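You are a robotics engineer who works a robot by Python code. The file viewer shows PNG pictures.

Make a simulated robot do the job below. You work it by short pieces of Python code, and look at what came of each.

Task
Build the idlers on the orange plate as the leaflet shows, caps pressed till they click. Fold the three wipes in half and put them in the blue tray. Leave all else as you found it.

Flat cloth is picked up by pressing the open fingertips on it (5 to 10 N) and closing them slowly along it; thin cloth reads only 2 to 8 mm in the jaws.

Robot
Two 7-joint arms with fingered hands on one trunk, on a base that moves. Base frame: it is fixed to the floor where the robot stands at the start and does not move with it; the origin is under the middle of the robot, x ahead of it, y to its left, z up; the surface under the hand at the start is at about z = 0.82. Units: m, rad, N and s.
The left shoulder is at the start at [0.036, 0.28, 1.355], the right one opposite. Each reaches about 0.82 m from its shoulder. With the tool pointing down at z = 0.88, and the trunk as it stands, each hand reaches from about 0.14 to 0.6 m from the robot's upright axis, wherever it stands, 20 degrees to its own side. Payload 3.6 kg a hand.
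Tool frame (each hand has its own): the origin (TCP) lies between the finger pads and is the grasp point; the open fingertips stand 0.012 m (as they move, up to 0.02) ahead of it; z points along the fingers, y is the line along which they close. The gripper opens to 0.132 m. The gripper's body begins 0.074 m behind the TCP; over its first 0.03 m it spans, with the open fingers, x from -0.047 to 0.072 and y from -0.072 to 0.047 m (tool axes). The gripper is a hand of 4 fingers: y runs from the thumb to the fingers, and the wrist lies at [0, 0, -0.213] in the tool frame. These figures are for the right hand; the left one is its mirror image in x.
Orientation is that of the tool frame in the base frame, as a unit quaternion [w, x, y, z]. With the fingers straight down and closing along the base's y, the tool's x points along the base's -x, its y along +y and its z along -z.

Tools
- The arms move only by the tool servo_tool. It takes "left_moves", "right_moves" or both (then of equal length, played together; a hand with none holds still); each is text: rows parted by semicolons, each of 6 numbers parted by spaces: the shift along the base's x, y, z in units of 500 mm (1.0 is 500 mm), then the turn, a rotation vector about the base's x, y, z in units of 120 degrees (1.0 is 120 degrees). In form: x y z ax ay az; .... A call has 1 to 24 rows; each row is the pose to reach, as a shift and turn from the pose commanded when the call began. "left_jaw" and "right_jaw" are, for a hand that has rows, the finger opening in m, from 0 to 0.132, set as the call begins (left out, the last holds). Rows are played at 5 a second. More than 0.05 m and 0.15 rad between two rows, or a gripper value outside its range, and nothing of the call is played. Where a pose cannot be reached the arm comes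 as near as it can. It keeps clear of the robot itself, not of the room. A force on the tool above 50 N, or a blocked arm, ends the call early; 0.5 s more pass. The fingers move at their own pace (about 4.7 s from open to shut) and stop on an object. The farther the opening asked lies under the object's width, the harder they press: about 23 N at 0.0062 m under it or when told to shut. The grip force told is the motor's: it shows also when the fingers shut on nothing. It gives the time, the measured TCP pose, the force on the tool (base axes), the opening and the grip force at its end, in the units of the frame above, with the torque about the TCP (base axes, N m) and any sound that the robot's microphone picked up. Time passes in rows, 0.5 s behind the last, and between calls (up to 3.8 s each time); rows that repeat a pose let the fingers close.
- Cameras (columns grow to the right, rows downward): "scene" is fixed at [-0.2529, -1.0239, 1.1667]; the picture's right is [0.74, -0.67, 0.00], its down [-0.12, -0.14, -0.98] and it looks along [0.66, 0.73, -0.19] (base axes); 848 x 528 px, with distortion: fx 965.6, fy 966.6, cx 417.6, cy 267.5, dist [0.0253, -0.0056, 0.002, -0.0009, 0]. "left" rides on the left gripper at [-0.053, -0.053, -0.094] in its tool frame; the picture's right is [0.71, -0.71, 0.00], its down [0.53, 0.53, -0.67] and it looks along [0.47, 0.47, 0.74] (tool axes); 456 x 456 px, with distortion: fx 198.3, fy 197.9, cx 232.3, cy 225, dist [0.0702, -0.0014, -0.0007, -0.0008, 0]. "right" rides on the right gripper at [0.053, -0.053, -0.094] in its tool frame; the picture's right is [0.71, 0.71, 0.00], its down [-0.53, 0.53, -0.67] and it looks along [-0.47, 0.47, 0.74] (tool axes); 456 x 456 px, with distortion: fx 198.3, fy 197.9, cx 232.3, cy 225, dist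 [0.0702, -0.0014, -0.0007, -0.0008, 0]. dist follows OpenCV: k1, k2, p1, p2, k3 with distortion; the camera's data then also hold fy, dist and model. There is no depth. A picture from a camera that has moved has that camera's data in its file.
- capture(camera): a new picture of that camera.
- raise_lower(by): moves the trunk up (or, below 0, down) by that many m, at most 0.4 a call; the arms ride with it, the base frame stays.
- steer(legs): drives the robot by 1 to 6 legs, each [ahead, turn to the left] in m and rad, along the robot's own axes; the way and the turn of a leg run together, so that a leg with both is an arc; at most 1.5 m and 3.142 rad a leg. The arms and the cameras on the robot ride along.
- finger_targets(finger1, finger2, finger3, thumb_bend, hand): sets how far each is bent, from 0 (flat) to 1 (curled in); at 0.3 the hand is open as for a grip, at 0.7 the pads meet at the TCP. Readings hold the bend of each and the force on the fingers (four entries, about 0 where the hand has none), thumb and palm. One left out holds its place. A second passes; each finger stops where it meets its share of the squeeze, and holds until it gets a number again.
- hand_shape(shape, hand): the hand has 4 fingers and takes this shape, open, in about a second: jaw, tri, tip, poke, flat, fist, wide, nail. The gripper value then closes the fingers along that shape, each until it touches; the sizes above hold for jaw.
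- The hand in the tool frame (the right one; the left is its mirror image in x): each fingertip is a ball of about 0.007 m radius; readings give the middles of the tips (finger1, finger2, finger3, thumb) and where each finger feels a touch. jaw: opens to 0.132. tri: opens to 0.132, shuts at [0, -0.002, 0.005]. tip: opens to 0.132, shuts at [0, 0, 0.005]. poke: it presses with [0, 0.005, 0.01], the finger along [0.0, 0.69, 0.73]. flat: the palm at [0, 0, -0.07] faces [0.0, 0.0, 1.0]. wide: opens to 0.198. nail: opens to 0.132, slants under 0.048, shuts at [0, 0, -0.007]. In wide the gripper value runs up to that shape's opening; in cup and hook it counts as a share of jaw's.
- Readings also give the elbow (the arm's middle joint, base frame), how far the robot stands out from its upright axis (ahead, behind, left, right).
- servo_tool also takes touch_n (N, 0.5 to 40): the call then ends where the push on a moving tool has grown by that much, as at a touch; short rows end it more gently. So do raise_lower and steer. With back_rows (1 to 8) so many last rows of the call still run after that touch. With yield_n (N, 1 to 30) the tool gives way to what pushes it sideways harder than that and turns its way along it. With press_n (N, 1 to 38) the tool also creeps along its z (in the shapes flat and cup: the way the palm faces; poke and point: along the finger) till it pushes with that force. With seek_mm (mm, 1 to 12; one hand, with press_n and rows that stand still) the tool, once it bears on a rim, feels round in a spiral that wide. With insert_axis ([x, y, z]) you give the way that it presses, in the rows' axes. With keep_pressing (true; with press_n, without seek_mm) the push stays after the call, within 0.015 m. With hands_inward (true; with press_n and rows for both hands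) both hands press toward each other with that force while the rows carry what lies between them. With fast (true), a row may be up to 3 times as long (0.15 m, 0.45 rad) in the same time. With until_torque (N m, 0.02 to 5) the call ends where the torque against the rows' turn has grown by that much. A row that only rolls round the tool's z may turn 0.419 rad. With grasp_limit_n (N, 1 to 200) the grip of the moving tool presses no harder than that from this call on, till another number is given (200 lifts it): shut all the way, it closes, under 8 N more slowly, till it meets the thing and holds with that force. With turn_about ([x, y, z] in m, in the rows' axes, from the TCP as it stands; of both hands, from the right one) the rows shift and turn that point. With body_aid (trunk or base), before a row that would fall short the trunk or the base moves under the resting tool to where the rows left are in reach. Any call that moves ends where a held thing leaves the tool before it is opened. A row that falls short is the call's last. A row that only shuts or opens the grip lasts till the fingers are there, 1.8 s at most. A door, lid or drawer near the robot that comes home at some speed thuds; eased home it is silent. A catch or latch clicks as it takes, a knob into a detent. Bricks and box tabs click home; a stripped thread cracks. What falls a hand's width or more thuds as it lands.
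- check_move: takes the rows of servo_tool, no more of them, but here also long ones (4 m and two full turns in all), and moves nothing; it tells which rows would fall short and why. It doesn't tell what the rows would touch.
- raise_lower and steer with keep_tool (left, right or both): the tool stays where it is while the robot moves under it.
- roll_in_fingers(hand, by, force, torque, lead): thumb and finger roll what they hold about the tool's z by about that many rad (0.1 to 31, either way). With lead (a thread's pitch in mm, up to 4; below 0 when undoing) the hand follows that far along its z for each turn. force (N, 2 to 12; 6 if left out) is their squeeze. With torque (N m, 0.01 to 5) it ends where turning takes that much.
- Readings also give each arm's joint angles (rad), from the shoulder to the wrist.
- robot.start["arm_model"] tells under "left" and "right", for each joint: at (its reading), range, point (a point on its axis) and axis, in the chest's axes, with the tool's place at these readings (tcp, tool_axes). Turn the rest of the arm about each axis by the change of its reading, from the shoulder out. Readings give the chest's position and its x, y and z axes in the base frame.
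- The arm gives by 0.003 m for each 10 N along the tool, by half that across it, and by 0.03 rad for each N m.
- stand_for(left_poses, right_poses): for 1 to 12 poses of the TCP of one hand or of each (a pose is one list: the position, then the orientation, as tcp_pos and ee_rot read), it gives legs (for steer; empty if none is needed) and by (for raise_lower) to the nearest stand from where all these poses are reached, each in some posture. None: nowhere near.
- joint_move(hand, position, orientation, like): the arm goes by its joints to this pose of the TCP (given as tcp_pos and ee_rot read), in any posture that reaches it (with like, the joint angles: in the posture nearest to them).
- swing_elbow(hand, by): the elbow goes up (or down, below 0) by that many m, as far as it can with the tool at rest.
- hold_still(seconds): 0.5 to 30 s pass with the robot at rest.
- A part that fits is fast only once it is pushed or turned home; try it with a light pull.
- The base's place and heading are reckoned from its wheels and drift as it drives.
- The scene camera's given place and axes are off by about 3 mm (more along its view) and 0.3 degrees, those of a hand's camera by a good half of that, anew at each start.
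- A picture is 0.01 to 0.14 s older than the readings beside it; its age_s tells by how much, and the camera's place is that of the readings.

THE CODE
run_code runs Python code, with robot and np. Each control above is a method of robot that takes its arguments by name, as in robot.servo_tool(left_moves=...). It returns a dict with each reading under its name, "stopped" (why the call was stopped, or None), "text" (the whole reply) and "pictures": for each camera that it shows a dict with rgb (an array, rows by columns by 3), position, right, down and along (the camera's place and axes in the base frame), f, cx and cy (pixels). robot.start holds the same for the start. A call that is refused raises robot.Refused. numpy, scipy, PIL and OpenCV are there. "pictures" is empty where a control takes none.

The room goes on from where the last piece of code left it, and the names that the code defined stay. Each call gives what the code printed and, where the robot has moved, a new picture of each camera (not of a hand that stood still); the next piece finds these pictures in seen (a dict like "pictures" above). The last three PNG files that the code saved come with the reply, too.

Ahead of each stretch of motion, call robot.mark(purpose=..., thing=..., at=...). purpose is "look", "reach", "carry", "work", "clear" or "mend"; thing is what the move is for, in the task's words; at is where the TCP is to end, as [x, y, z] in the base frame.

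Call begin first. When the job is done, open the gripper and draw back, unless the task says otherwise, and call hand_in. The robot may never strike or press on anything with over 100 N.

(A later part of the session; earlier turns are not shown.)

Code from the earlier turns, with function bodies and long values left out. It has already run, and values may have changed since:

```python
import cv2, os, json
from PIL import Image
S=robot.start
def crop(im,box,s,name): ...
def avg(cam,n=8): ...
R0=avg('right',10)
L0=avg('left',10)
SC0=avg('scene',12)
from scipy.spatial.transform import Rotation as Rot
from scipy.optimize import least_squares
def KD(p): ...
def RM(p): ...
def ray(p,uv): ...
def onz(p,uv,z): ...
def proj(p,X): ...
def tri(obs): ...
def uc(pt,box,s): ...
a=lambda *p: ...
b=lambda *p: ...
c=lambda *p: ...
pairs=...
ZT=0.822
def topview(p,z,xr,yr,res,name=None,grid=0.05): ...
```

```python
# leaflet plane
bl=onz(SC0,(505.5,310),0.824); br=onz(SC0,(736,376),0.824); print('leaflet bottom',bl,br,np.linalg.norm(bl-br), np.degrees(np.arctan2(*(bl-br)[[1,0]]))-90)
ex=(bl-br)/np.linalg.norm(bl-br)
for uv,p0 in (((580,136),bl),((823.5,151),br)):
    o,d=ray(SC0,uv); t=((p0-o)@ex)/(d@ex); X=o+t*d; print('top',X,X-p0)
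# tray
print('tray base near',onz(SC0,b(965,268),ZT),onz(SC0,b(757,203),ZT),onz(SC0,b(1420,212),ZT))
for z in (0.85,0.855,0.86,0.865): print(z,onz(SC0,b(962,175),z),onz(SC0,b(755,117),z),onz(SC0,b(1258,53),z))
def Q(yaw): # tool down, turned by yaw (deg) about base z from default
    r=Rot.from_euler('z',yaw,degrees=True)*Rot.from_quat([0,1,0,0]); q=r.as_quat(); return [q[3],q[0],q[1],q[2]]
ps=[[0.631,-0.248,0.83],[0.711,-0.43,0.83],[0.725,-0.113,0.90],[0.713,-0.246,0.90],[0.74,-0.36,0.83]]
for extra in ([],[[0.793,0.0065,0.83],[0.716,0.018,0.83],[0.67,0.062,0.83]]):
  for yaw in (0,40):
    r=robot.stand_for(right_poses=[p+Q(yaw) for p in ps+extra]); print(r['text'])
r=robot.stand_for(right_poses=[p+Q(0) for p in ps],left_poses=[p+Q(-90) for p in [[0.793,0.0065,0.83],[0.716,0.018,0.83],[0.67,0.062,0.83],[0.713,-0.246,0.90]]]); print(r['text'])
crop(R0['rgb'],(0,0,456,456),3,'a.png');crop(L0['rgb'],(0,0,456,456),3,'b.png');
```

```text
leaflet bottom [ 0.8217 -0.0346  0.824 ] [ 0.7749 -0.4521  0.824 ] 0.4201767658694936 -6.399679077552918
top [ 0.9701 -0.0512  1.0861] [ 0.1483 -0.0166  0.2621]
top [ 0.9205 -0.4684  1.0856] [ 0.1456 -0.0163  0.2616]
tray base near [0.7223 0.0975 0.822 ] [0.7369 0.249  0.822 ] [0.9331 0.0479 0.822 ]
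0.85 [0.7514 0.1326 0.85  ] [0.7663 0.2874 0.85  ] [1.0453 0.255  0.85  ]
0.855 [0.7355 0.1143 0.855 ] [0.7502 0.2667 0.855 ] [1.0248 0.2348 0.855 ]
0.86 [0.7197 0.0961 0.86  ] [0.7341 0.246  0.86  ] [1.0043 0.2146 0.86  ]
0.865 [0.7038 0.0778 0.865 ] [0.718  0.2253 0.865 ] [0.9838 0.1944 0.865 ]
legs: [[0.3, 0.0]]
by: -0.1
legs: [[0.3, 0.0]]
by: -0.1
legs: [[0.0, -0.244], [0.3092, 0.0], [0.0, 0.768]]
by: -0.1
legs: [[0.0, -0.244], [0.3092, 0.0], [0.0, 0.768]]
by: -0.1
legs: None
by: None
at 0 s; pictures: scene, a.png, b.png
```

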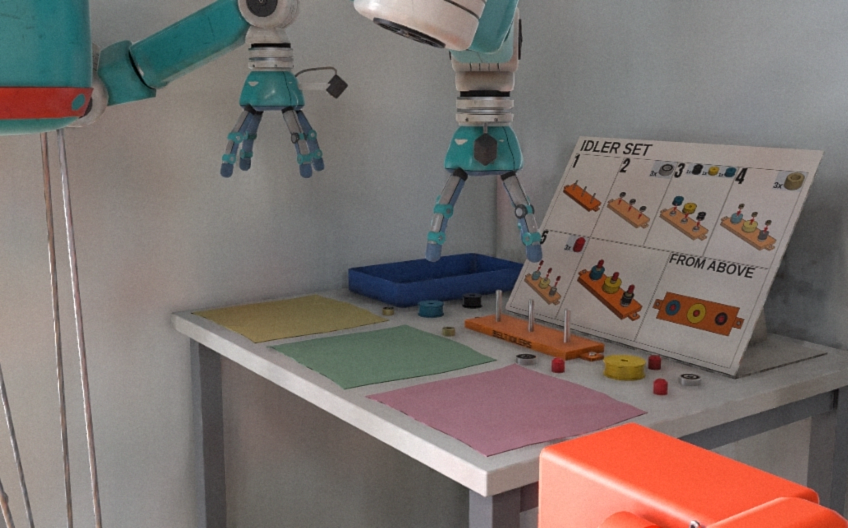

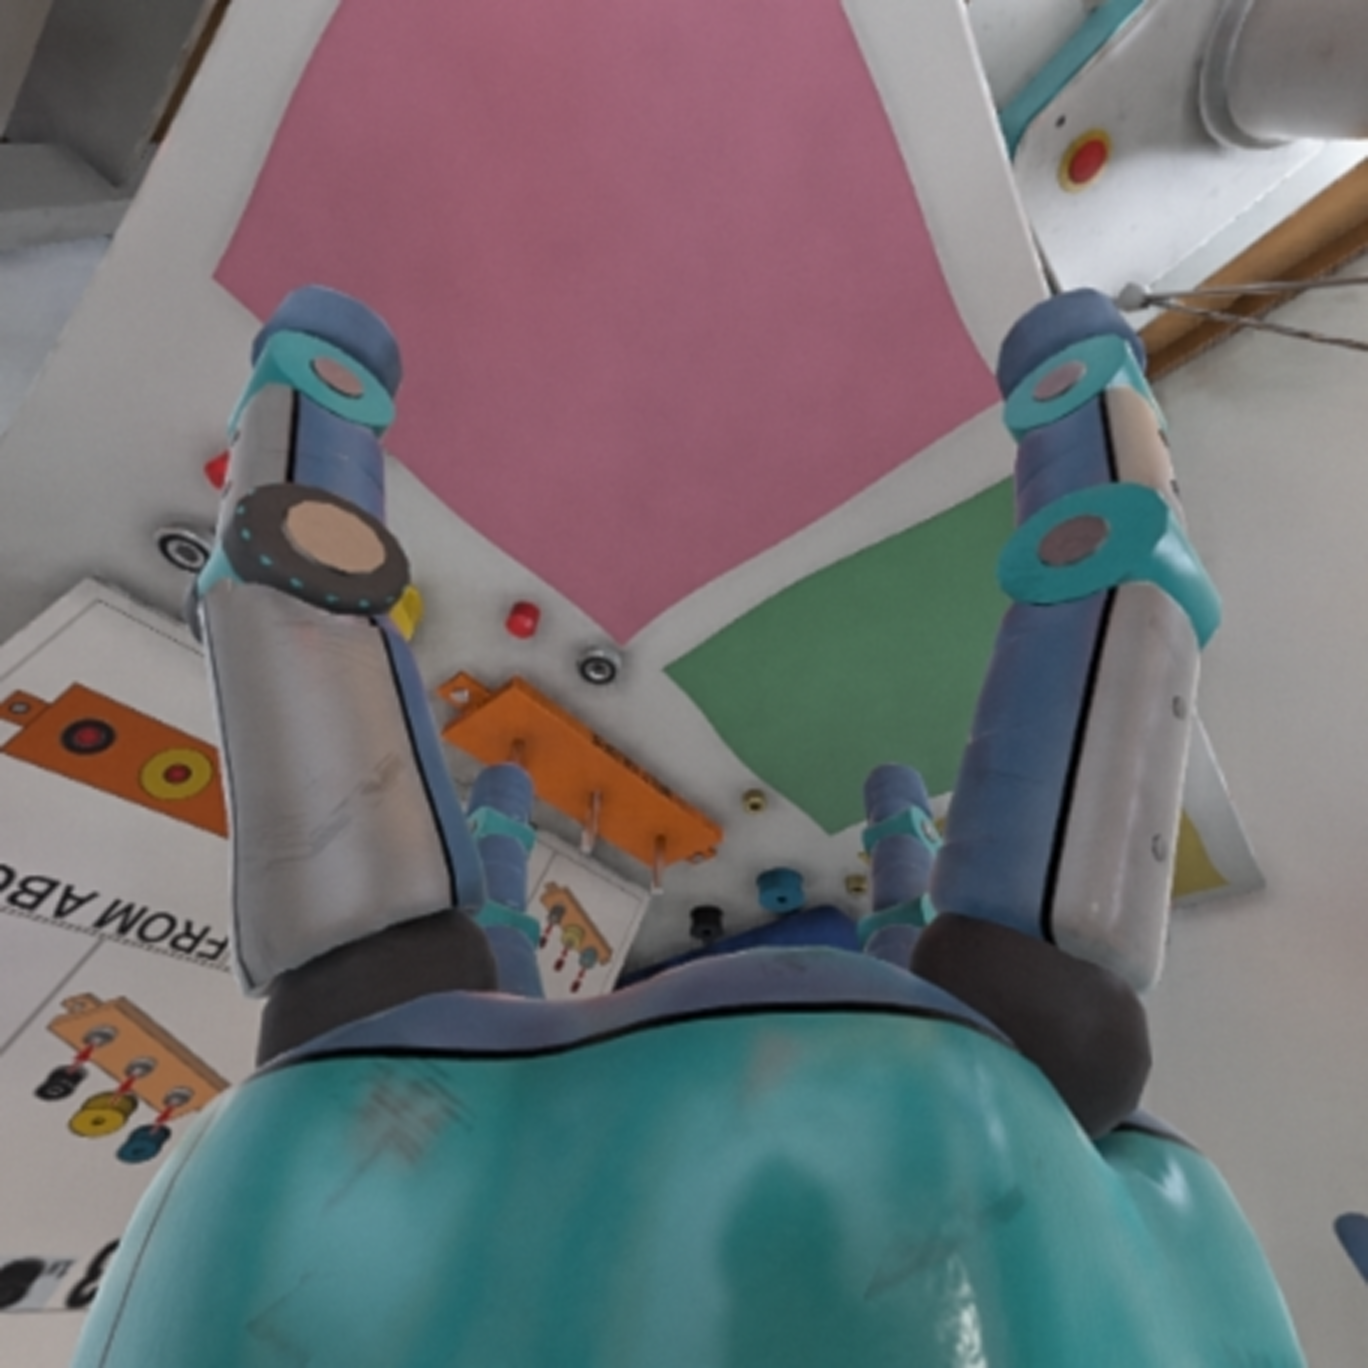

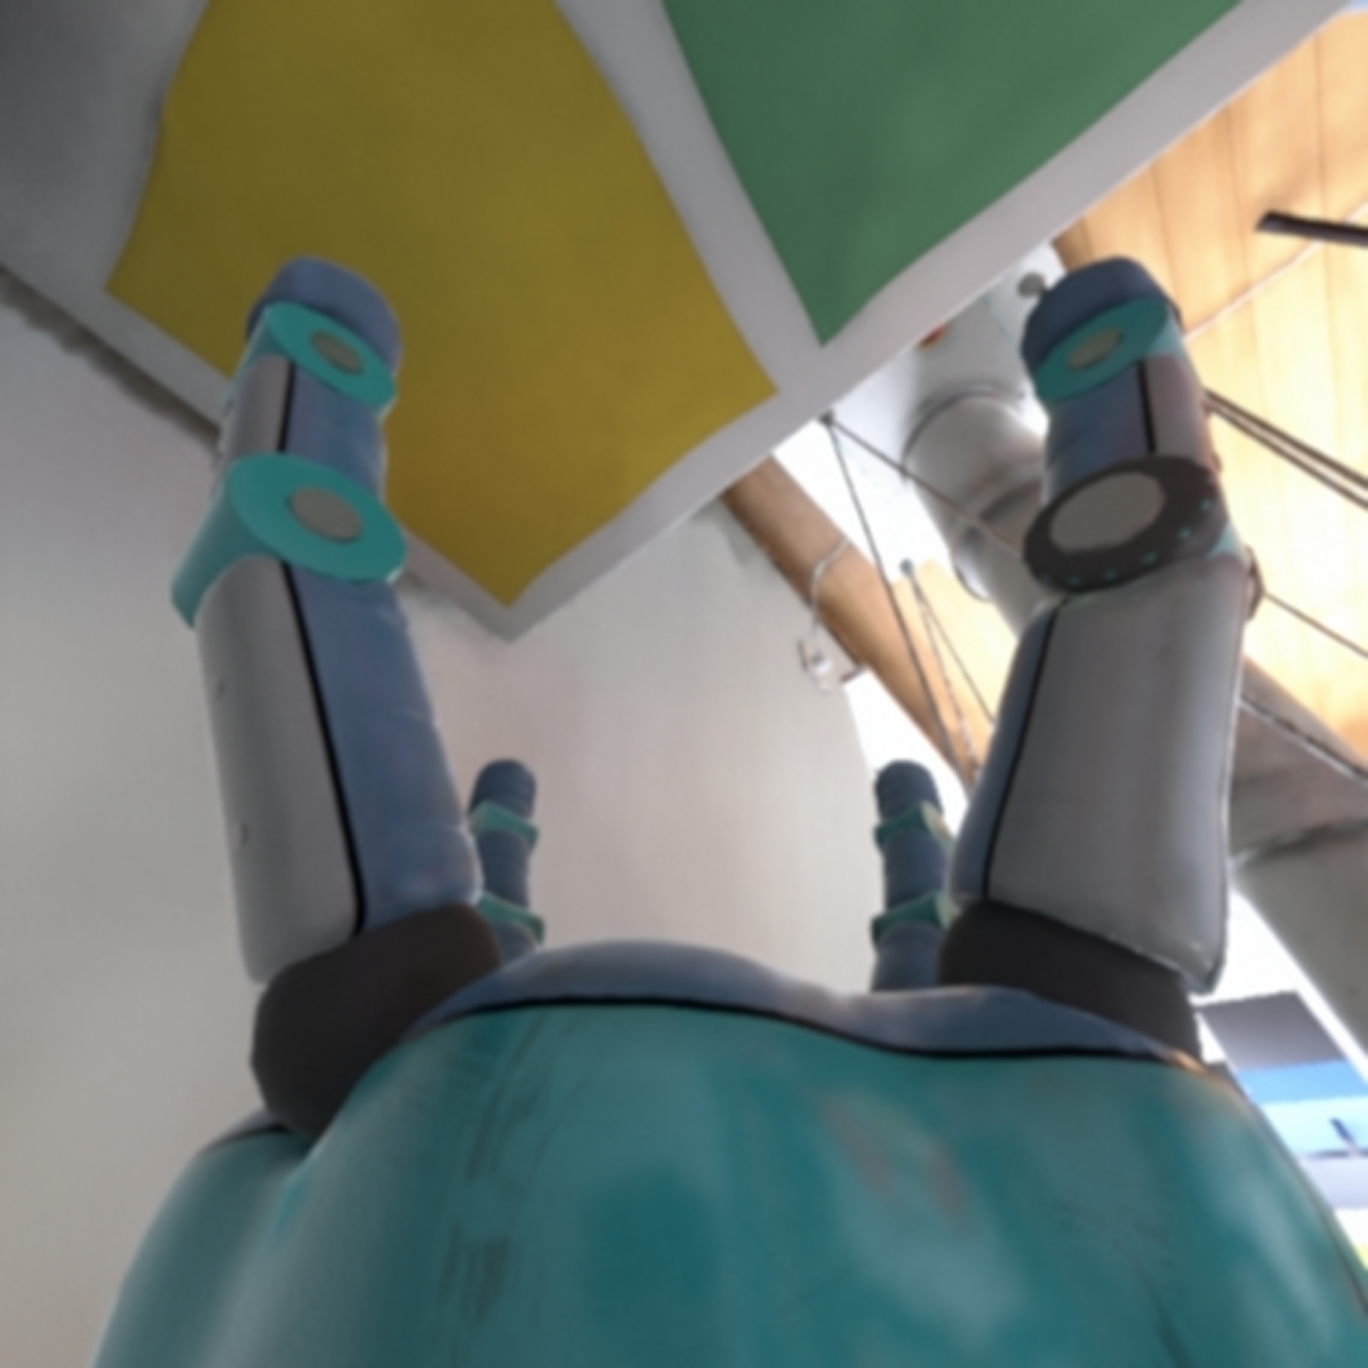

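```python
u3=lambda *p:uc(p,(0,0),3)
for uv in [(775,458),(850,555),(905,640),(975,760)]: print('skirt bottom',onz(L0,u3(*uv),0))
for uv in [(722,495),(790,590),(860,680),(950,770)]: print('skirt top z .08',onz(L0,u3(*uv),0.08))
for uv in [(1145,345),(1250,258),(1360,168)]: print('R skirt bottom',onz(R0,u3(*uv),0))
print('wire foot',tri([(L0,u3(828,420)),(R0,u3(1132,296))]))
print('button',tri([(L0,u3(930,333)),(R0,u3(1088,160))]))
print('table corners',onz(L0,u3(512,642),ZT),onz(SC0,(173,313),ZT),onz(SC0,(487,472),ZT))
topview(R0,0.0,(-0.5,1.0),(-1.2,0.8),0.002,'a.png',0.1)
topview(L0,0.0,(-0.5,1.0),(-1.2,0.8),0.002,'b.png',0.1)
crop(SC0['rgb'],(0,0,848,528),2,'c.png');
```

```text
skirt bottom [0.0838 0.2473 0.    ]
skirt bottom [-0.1986  0.2694  0.    ]
skirt bottom [-0.4938  0.3145  0.    ]
skirt bottom [-1.0391  0.4194  0.    ]
skirt top z .08 [0.1319 0.347  0.08  ]
skirt top z .08 [-0.1277  0.3917  0.08  ]
skirt top z .08 [-0.4549  0.4383  0.08  ]
skirt top z .08 [-0.9219  0.4618  0.08  ]
R skirt bottom [0.1206 0.3256 0.    ]
R skirt bottom [-0.0143  0.3139  0.    ]
R skirt bottom [-0.1296  0.3052  0.    ]
wire foot (array([0.1762, 0.1073, 0.2465]), [0.0082, 0.0082])
button (array([ 0.1668, -0.05  ,  0.2424]), [0.0072, 0.0072])
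table corners [0.4333 0.2989 0.822 ] [0.4356 0.2997 0.822 ] [ 0.3465 -0.4527  0.822 ]
at 0 s; pictures: a.png, b.png, c.png
```

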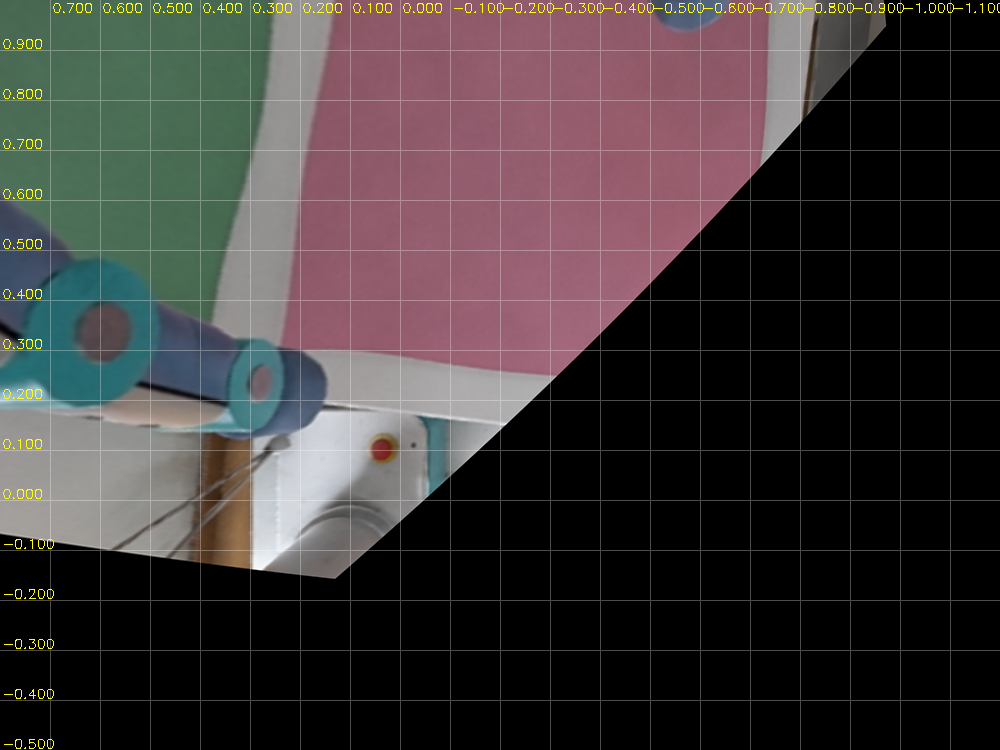

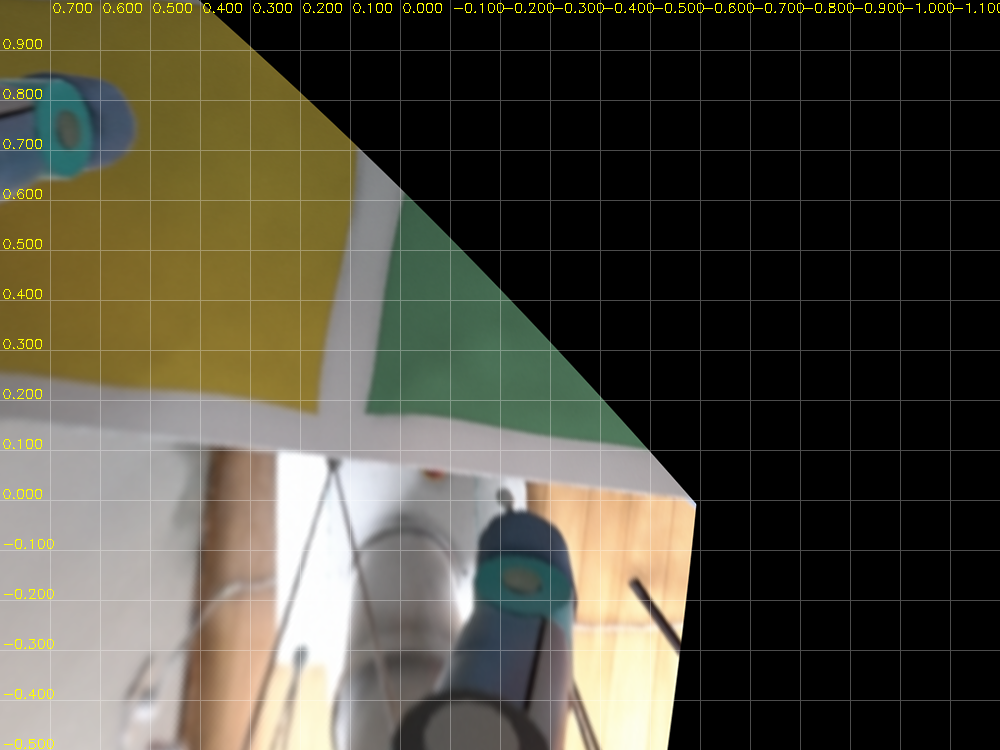

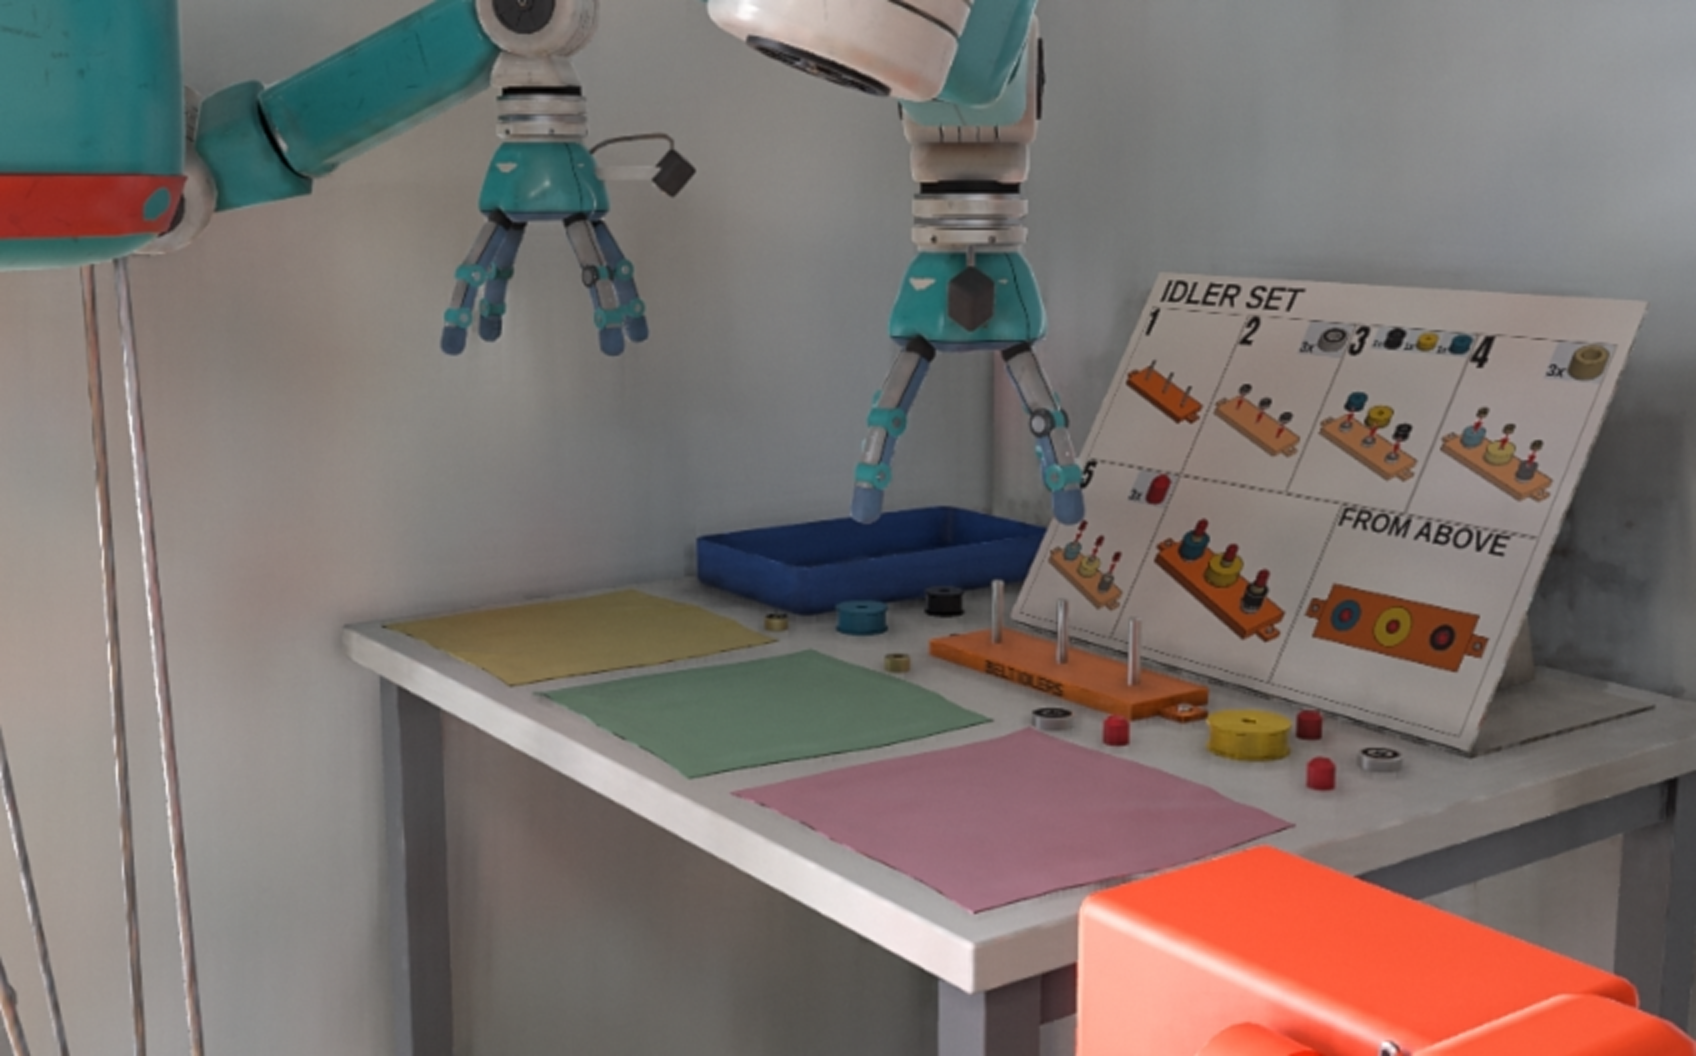

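```python
AM=S['arm_model']
def fk(hand,q):
    m=AM[hand]; R=np.eye(3); t=np.zeros(3); pts=[]
    for i in range(7):
        ax=np.array(m['axis'][i]); ax/=np.linalg.norm(ax); p=np.array(m['point'][i])
        pts.append(R@p+t)
        Ri=Rot.from_rotvec(ax*(q[i]-m['at'][i])).as_matrix()
        t=t+R@(p-Ri@p); R=R@Ri
    return R@np.array(m['tcp'])+t, R@np.array(m['tool_axes']).T, np.array(pts)
def Rdown(yaw): return (Rot.from_euler('z',yaw,degrees=True)*Rot.from_quat([0,1,0,0])).as_matrix()
def ik(hand,pos,Rm,base,cz,q0=None):
    Rb=Rot.from_euler('z',base[2]).as_matrix(); pc=Rb.T@(np.array(pos)-[base[0],base[1],cz]); Rc=Rb.T@Rm
    m=AM[hand]; rg=np.array(m['range']); q0=np.clip(np.array(m['at'] if q0 is None else q0),rg[:,0]+1e-3,rg[:,1]-1e-3)
    def f(q):
        p,R,_=fk(hand,q); return np.r_[(p-pc)*10,Rot.from_matrix(R@Rc.T).as_rotvec(),0.01*(q-q0)]
    s=least_squares(f,q0,bounds=(rg[:,0],rg[:,1])); p,R,pts=fk(hand,s.x)
    return s.x,np.linalg.norm(p-pc),np.linalg.norm(Rot.from_matrix(R@Rc.T).as_rotvec()),Rb@pts[3]+[base[0],base[1],cz],np.linalg.norm(pts[5]-pts[1])
for h in ('left','right'):
    q=np.array(AM[h]['at']); q[3]=0.035; p,R,pts=fk(h,q); print(h,'max',np.linalg.norm(pts[5]-pts[1]))
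PT={'b1':[0.631,-0.248,.83],'b2':[0.711,-0.43,.83],'pL':[0.725,-0.113,.9],'pLlow':[0.725,-0.113,.84],'pM':[0.718,-0.18,.9],'pR':[0.713,-0.246,.9],'pRlow':[0.713,-0.246,.85],'cap':[0.735,-0.365,.83],'black':[0.793,0.0065,.83],'teal':[0.716,0.018,.83],'sp1':[0.651,-0.089,.83],'sp2':[0.67,0.062,.83],'tray':[0.86,0.155,.85]}
for base,cz in (((0.24,-0.06,-0.11),1.2),((0.235,-0.10,-0.16),1.2),((0.235,-0.09,-0.2),1.17)):
  print(base,cz)
  for k,p in PT.items():
    o=[]
    for h,yaw in (('right',0),('left',-90)):
        q,e,er,el,d=ik(h,p,Rdown(yaw),base,cz); o.append('%s e%.3f r%.2f d%.3f q4 %.2f q6 %.2f q7 %.2f el%s'%(h[0],e,er,d,q[3],q[5],q[6],np.round(el,2)))
    print('  %6s'%k,' | '.join(o))
```

```text
left max 0.6009323119446623
right max 0.6008421816590441
(0.24, -0.06, -0.11) 1.2
      b1 r e0.000 r0.00 d0.432 q4 1.74 q6 1.58 q7 2.65 el[ 0.47 -0.49  1.05] | l e0.000 r0.00 d0.588 q4 0.63 q6 -1.53 q7 1.18 el[0.5  0.01 1.08]
      b2 r e0.000 r0.00 d0.504 q4 1.36 q6 1.43 q7 2.09 el[ 0.45 -0.55  1.09] | l e0.063 r0.69 d0.599 q4 0.42 q6 -0.54 q7 1.30 el[ 0.5  -0.01  1.11]
      pL r e0.000 r0.00 d0.539 q4 1.12 q6 1.61 q7 2.56 el[ 0.54 -0.34  1.11] | l e0.000 r0.00 d0.540 q4 1.12 q6 -1.78 q7 1.10 el[0.58 0.13 1.07]
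   pLlow r e0.000 r0.00 d0.554 q4 1.00 q6 1.50 q7 2.50 el[ 0.53 -0.33  1.09] | l e0.000 r0.00 d0.554 q4 1.00 q6 -1.64 q7 1.05 el[0.56 0.13 1.05]
      pM r e0.000 r0.00 d0.509 q4 1.33 q6 1.63 q7 2.55 el[ 0.53 -0.4   1.11] | l e0.000 r0.00 d0.577 q4 0.79 q6 -1.68 q7 1.06 el[0.56 0.06 1.1 ]
      pR r e0.000 r0.00 d0.487 q4 1.45 q6 1.63 q7 2.49 el[ 0.52 -0.46  1.11] | l e0.003 r0.06 d0.603 q4 0.20 q6 -1.39 q7 0.93 el[ 0.51 -0.02  1.16]
   pRlow r e0.000 r0.00 d0.500 q4 1.38 q6 1.54 q7 2.45 el[ 0.51 -0.45  1.08] | l e0.005 r0.11 d0.603 q4 0.19 q6 -1.26 q7 0.94 el[ 0.51 -0.02  1.14]
     cap r e0.000 r0.00 d0.519 q4 1.26 q6 1.45 q7 2.17 el[ 0.48 -0.5   1.09] | l e0.040 r0.54 d0.602 q4 0.31 q6 -0.70 q7 1.14 el[ 0.5  -0.01  1.12]
   black r e0.015 r0.27 d0.603 q4 0.20 q6 1.02 q7 2.26 el[ 0.5  -0.18  1.13] | l e0.000 r0.00 d0.555 q4 0.99 q6 -1.60 q7 0.80 el[0.58 0.2  1.05]
    teal r e0.002 r0.05 d0.603 q4 0.21 q6 1.25 q7 2.34 el[ 0.49 -0.16  1.13] | l e0.000 r0.00 d0.486 q4 1.46 q6 -1.71 q7 1.05 el[0.55 0.26 1.02]
     sp1 r e0.000 r0.00 d0.507 q4 1.34 q6 1.58 q7 2.75 el[ 0.52 -0.35  1.06] | l e0.000 r0.00 d0.490 q4 1.44 q6 -1.74 q7 1.28 el[0.55 0.18 1.01]
     sp2 r e0.002 r0.04 d0.599 q4 0.42 q6 1.23 q7 2.56 el[ 0.49 -0.16  1.13] | l e0.000 r0.00 d0.431 q4 1.75 q6 -1.75 q7 1.13 el[0.53 0.31 1.01]
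    tray r e0.074 r0.75 d0.603 q4 0.25 q6 0.50 q7 2.48 el[ 0.49 -0.16  1.12] | l e0.000 r0.00 d0.576 q4 0.79 q6 -1.57 q7 0.43 el[0.59 0.26 1.08]
(0.235, -0.1, -0.16) 1.2
      b1 r e0.000 r0.00 d0.459 q4 1.61 q6 1.59 q7 2.65 el[ 0.47 -0.49  1.05] | l e0.000 r0.00 d0.551 q4 1.03 q6 -1.65 q7 1.30 el[0.53 0.03 1.04]
      b2 r e0.000 r0.00 d0.516 q4 1.28 q6 1.45 q7 2.13 el[ 0.45 -0.56  1.09] | l e0.039 r0.54 d0.602 q4 0.32 q6 -0.70 q7 1.20 el[ 0.5  -0.07  1.12]
      pL r e0.000 r0.00 d0.573 q4 0.82 q6 1.55 q7 2.46 el[ 0.52 -0.32  1.13] | l e0.000 r0.00 d0.508 q4 1.33 q6 -1.83 q7 1.14 el[0.59 0.13 1.06]
   pLlow r e0.000 r0.00 d0.587 q4 0.65 q6 1.43 q7 2.38 el[ 0.51 -0.3   1.11] | l e0.000 r0.00 d0.523 q4 1.23 q6 -1.70 q7 1.09 el[0.57 0.13 1.04]
      pM r e0.000 r0.00 d0.539 q4 1.12 q6 1.60 q7 2.50 el[ 0.52 -0.4   1.11] | l e0.000 r0.00 d0.542 q4 1.10 q6 -1.77 q7 1.14 el[0.58 0.07 1.07]
      pR r e0.000 r0.00 d0.514 q4 1.29 q6 1.62 q7 2.47 el[ 0.51 -0.46  1.11] | l e0.000 r0.00 d0.583 q4 0.71 q6 -1.66 q7 1.07 el[ 0.56 -0.    1.11]
   pRlow r e0.000 r0.00 d0.526 q4 1.21 q6 1.53 q7 2.43 el[ 0.51 -0.45  1.09] | l e0.000 r0.00 d0.594 q4 0.55 q6 -1.52 q7 1.01 el[ 0.54 -0.01  1.1 ]
     cap r e0.000 r0.00 d0.536 q4 1.14 q6 1.46 q7 2.18 el[ 0.49 -0.51  1.09] | l e0.024 r0.39 d0.603 q4 0.19 q6 -0.90 q7 1.03 el[ 0.5  -0.07  1.12]
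   black r e0.026 r0.41 d0.603 q4 0.21 q6 0.85 q7 2.31 el[ 0.48 -0.21  1.12] | l e0.000 r0.00 d0.533 q4 1.16 q6 -1.64 q7 0.81 el[0.58 0.2  1.04]
    teal r e0.011 r0.21 d0.601 q4 0.36 q6 1.05 q7 2.45 el[ 0.48 -0.21  1.13] | l e0.000 r0.00 d0.463 q4 1.59 q6 -1.72 q7 1.03 el[0.55 0.25 1.02]
     sp1 r e0.000 r0.00 d0.542 q4 1.10 q6 1.53 q7 2.68 el[ 0.5  -0.34  1.07] | l e0.000 r0.00 d0.458 q4 1.61 q6 -1.76 q7 1.30 el[0.55 0.18 1.01]
     sp2 r e0.012 r0.22 d0.594 q4 0.54 q6 1.03 q7 2.64 el[ 0.48 -0.21  1.13] | l e0.000 r0.00 d0.411 q4 1.84 q6 -1.74 q7 1.10 el[0.52 0.31 1.01]
    tray r e0.105 r0.85 d0.601 q4 0.36 q6 0.40 q7 2.60 el[ 0.48 -0.21  1.12] | l e0.000 r0.00 d0.566 q4 0.90 q6 -1.59 q7 0.41 el[0.59 0.25 1.08]
(0.235, -0.09, -0.2) 1.17
      b1 r e0.000 r0.00 d0.456 q4 1.62 q6 1.63 q7 2.64 el[ 0.47 -0.49  1.04] | l e0.000 r0.00 d0.541 q4 1.11 q6 -1.73 q7 1.36 el[0.55 0.03 1.02]
      b2 r e0.000 r0.00 d0.518 q4 1.27 q6 1.50 q7 2.09 el[ 0.45 -0.55  1.07] | l e0.034 r0.51 d0.602 q4 0.27 q6 -0.78 q7 1.18 el[ 0.5  -0.07  1.11]
      pL r e0.000 r0.00 d0.573 q4 0.82 q6 1.60 q7 2.44 el[ 0.52 -0.32  1.12] | l e0.000 r0.00 d0.498 q4 1.39 q6 -1.90 q7 1.19 el[0.6  0.14 1.04]
   pLlow r e0.000 r0.00 d0.584 q4 0.69 q6 1.48 q7 2.37 el[ 0.51 -0.3   1.09] | l e0.000 r0.00 d0.510 q4 1.32 q6 -1.77 q7 1.15 el[0.59 0.14 1.01]
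      pM r e0.000 r0.00 d0.541 q4 1.11 q6 1.64 q7 2.48 el[ 0.52 -0.39  1.1 ] | l e0.000 r0.00 d0.534 q4 1.16 q6 -1.84 q7 1.19 el[0.59 0.07 1.05]
      pR r e0.000 r0.00 d0.517 q4 1.28 q6 1.66 q7 2.44 el[ 0.51 -0.45  1.1 ] | l e0.000 r0.00 d0.576 q4 0.80 q6 -1.73 q7 1.13 el[0.57 0.01 1.09]
   pRlow r e0.000 r0.00 d0.526 q4 1.21 q6 1.58 q7 2.41 el[ 0.5  -0.44  1.07] | l e0.000 r0.00 d0.584 q4 0.69 q6 -1.62 q7 1.08 el[ 0.56 -0.    1.07]
     cap r e0.000 r0.00 d0.538 q4 1.13 q6 1.51 q7 2.15 el[ 0.48 -0.5   1.07] | l e0.020 r0.35 d0.603 q4 0.19 q6 -0.99 q7 1.04 el[ 0.51 -0.07  1.11]
   black r e0.024 r0.40 d0.603 q4 0.22 q6 0.90 q7 2.29 el[ 0.47 -0.21  1.11] | l e0.000 r0.00 d0.517 q4 1.27 q6 -1.72 q7 0.88 el[0.59 0.21 1.02]
    teal r e0.010 r0.19 d0.600 q4 0.37 q6 1.11 q7 2.43 el[ 0.48 -0.21  1.12] | l e0.000 r0.00 d0.446 q4 1.67 q6 -1.80 q7 1.09 el[0.56 0.26 0.99]
     sp1 r e0.000 r0.00 d0.537 q4 1.14 q6 1.58 q7 2.68 el[ 0.5  -0.34  1.05] | l e0.000 r0.00 d0.444 q4 1.68 q6 -1.84 q7 1.36 el[0.57 0.18 0.98]
     sp2 r e0.010 r0.20 d0.593 q4 0.56 q6 1.09 q7 2.62 el[ 0.48 -0.2   1.12] | l e0.000 r0.00 d0.392 q4 1.92 q6 -1.82 q7 1.16 el[0.53 0.31 0.99]
    tray r e0.098 r0.85 d0.600 q4 0.38 q6 0.42 q7 2.58 el[ 0.47 -0.21  1.1 ] | l e0.000 r0.00 d0.548 q4 1.05 q6 -1.68 q7 0.49 el[0.59 0.27 1.05]
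at 0 s; pictures: none, as the robot has not moved
```

```python
crop(R0['rgb'],(316,0,456,140),7,'a.png');crop(L0['rgb'],(236,40,456,300),5,'b.png');
topview(L0,0.12,(-0.5,0.3),(-0.5,0.5),0.001,'c.png',0.1);
```

```text
at 0 s; pictures: a.png, b.png, c.png
```

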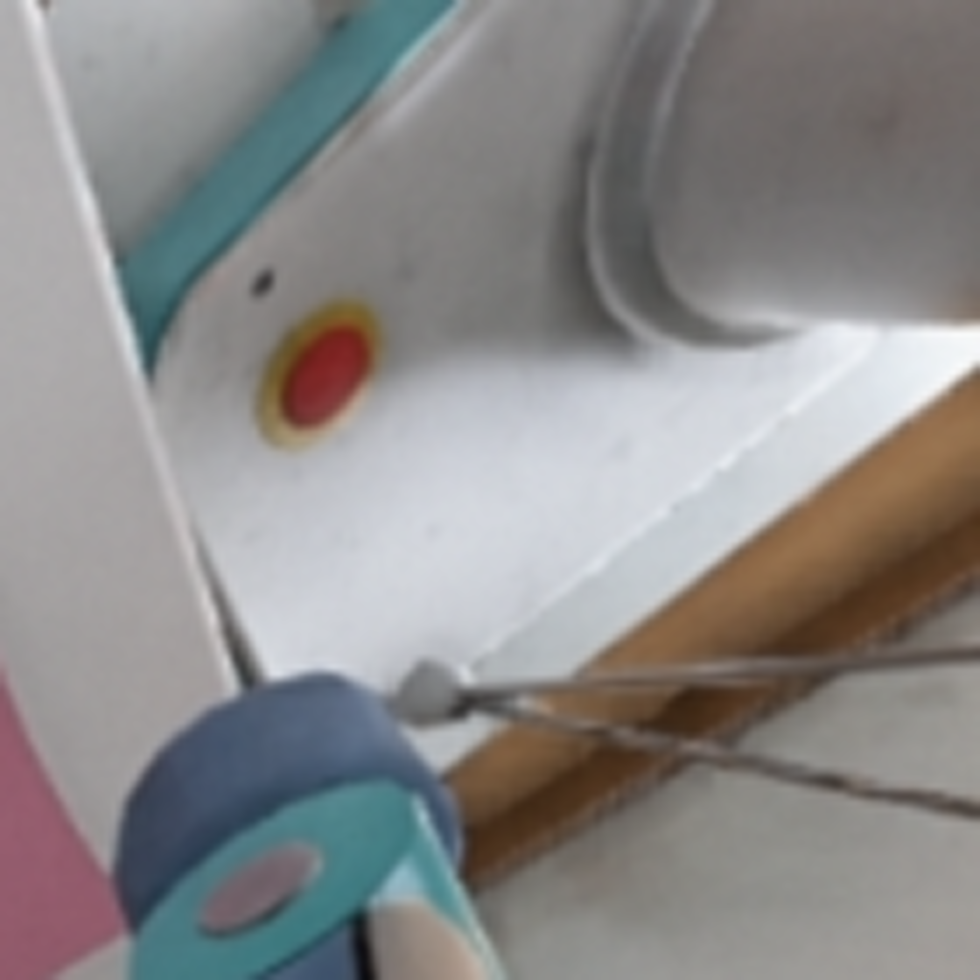

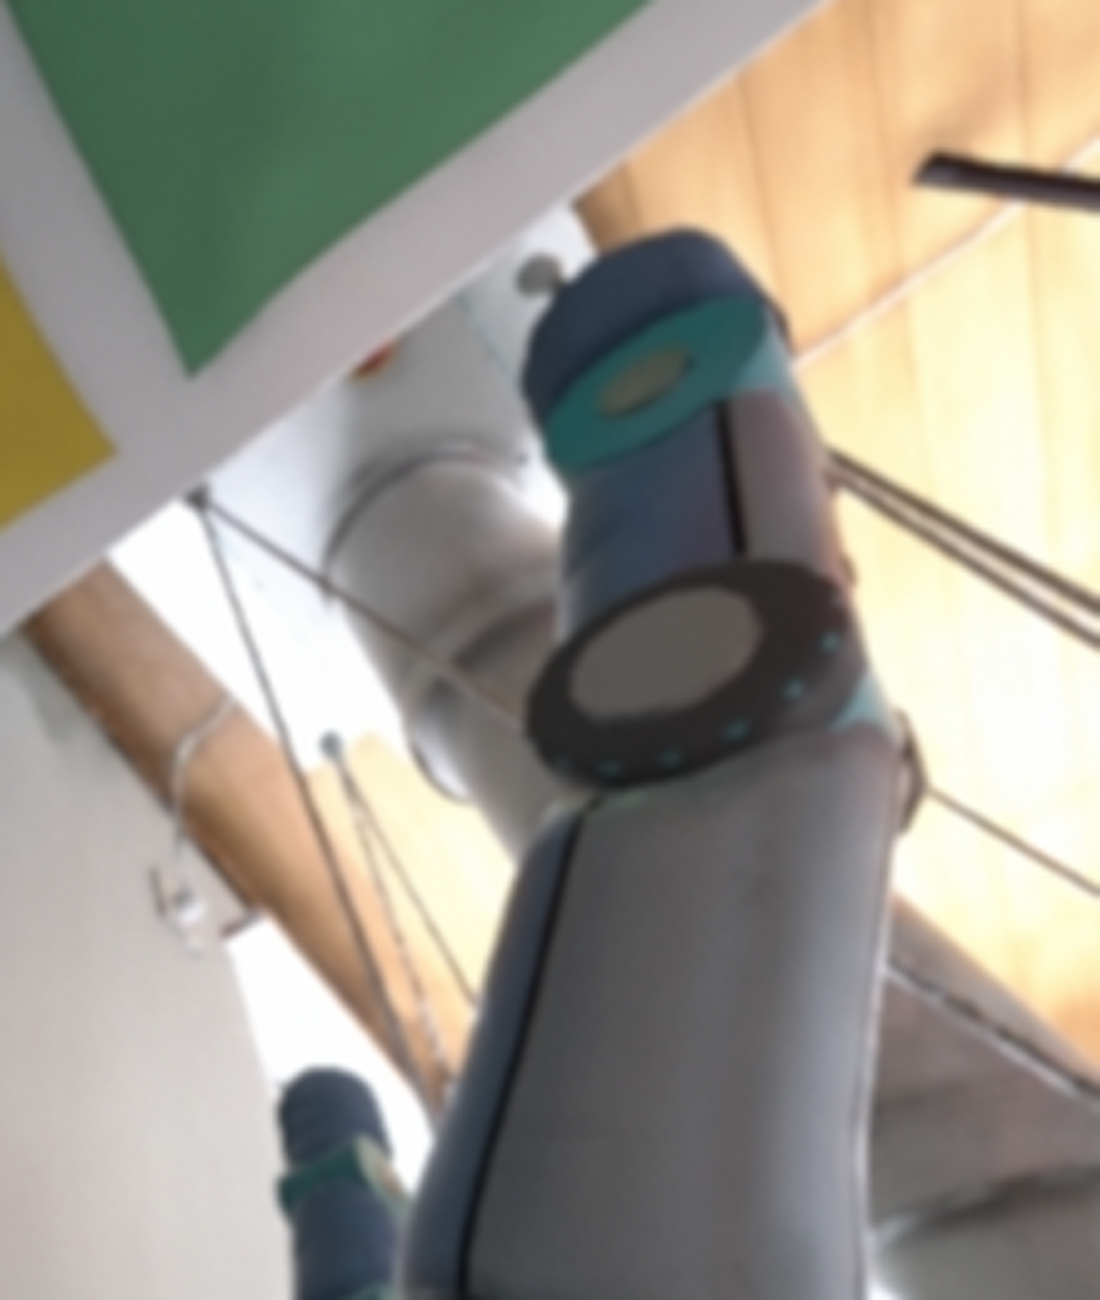

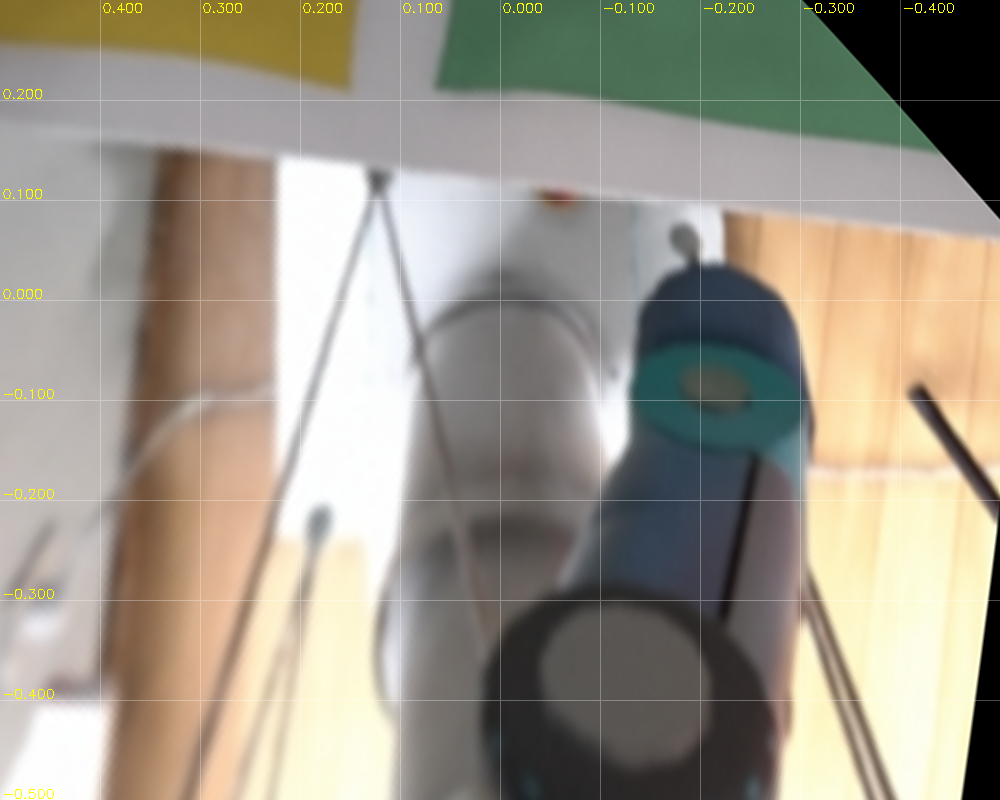

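```python
LAST=dict(S)
def rd(r,hands=('left','right')):
    global LAST
    LAST=r
    print('t',r.get('t'),'stopped:',r.get('stopped'))
    for h in hands:
        if h+'_tcp_pos' in r: print(h,'pos',np.array(r[h+'_tcp_pos']),'q',np.array(r[h+'_ee_rot']),'F',r[h+'_contact_force'],'T',r[h+'_wrist_torque'],'w',r[h+'_width'],'g',r[h+'_grip_force'],'elb',r[h+'_elbow'],'\n   ff',r[h+'_finger forces'],'j',r[h+'_joint angles'])
    known=('t:','left_','right_','trunk travel','robot x','stands out','chest ')
    ex=[l for l in r['text'].split('\n') if not l.startswith(known)]
    if ex: print('  >>',' | '.join(ex))
robot.mark(purpose='reach',thing='bearings',at=[0.644,-0.50,0.997])
r=robot.steer(legs=[[0.02,-0.5],[0.10,0],[0.06,0.28],[0.075,0]])
print(r['text']); LAST=r
```

```text
t: 4.8
left_tcp_pos: [0.7107, -0.1254, 1.055]
left_ee_rot: [-0.003, 0.113, 0.994, 0.002]
left_contact_force: [0.2, -0.2, 0.1]
left_wrist_torque: [0.04, 0.05, 0.0]
left_width: 0.1318
left_grip_force: 0.1
left_shape: jaw
left_bend: [0.3, 0.3, 0.3, 0.3]
left_finger forces: [0.0, 0.1, 0.0, 0.0, 0.0, 0.0]
left_fingertips: [[-0.0725, -0.0002, 0.0054], [0.0004, 0.0725, 0.0048], [0.0731, 0.0, 0.005], [0.0, -0.0735, 0.0051]]
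left_joint angles: [0.887, 0.138, -0.552, 1.412, 0.66, -2.012, 2.438]
left_elbow: [0.573, 0.106, 1.1692]
right_tcp_pos: [0.6318, -0.5067, 0.9982]
right_ee_rot: [-0.001, 0.114, 0.993, -0.001]
right_contact_force: [-0.1, 0.0, 0.3]
right_wrist_torque: [0.01, 0.0, 0.0]
right_width: 0.1318
right_grip_force: 0.1
right_shape: jaw
right_bend: [0.3, 0.3, 0.3, 0.3]
right_finger forces: [0.0, 0.0, 0.0, 0.0, 0.1, 0.0]
right_fingertips: [[0.0721, 0.0, 0.005], [-0.0001, 0.0722, 0.0058], [-0.0723, 0.0004, 0.0051], [-0.0002, -0.0726, 0.0053]]
right_joint angles: [0.867, 0.913, -0.965, 1.534, -1.911, 1.485, 2.288]
right_elbow: [0.369, -0.6171, 1.247]
trunk travel left (down, up): [-0.623, 0.052]
robot x, y, heading: [0.2307, -0.0915, -0.225]
stands out: [0.56, 0.26, 0.35, 0.55]
chest position: [0.2305, -0.0913, 1.3459]
chest axes: [[0.9742, -0.2256, 0.0009], [0.2256, 0.9742, 0.0], [-0.0009, 0.0002, 1.0]]
at 5 s; pictures: scene, right, left
```

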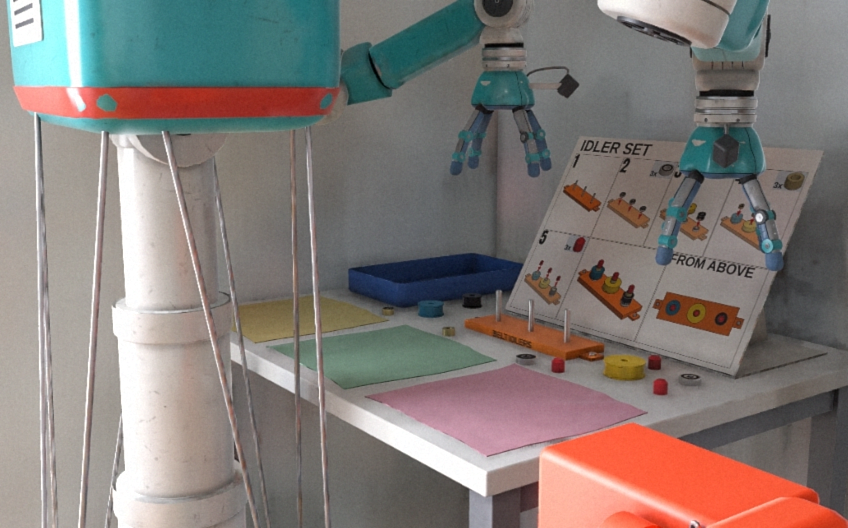

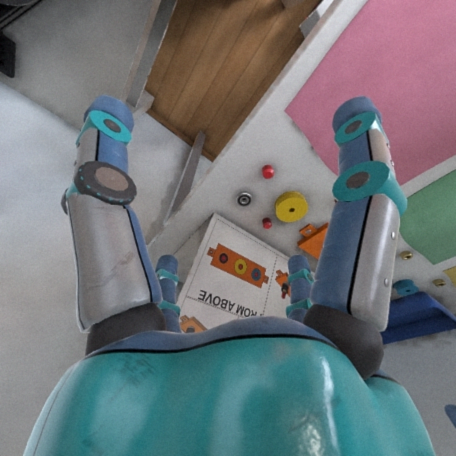

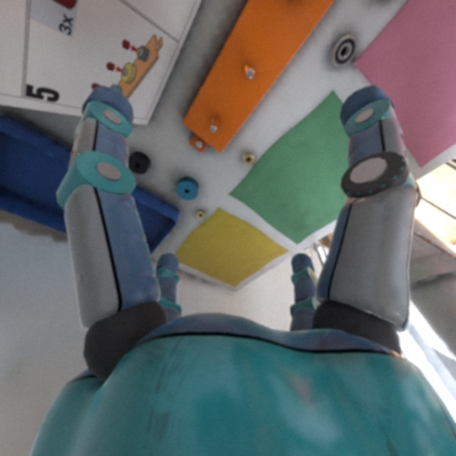

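```python
R1=avg('right',10); L1=avg('left',10); SC1=avg('scene',12)
crop(R1['rgb'],(150,120,456,350),5,'a.png')
crop(L1['rgb'],(0,0,400,300),4,'b.png')
topview(L1,ZT,(0.4,1.05),(-0.4,0.4),0.0006,'c.png');
```

```text
at 5 s; pictures: a.png, b.png, c.png
```

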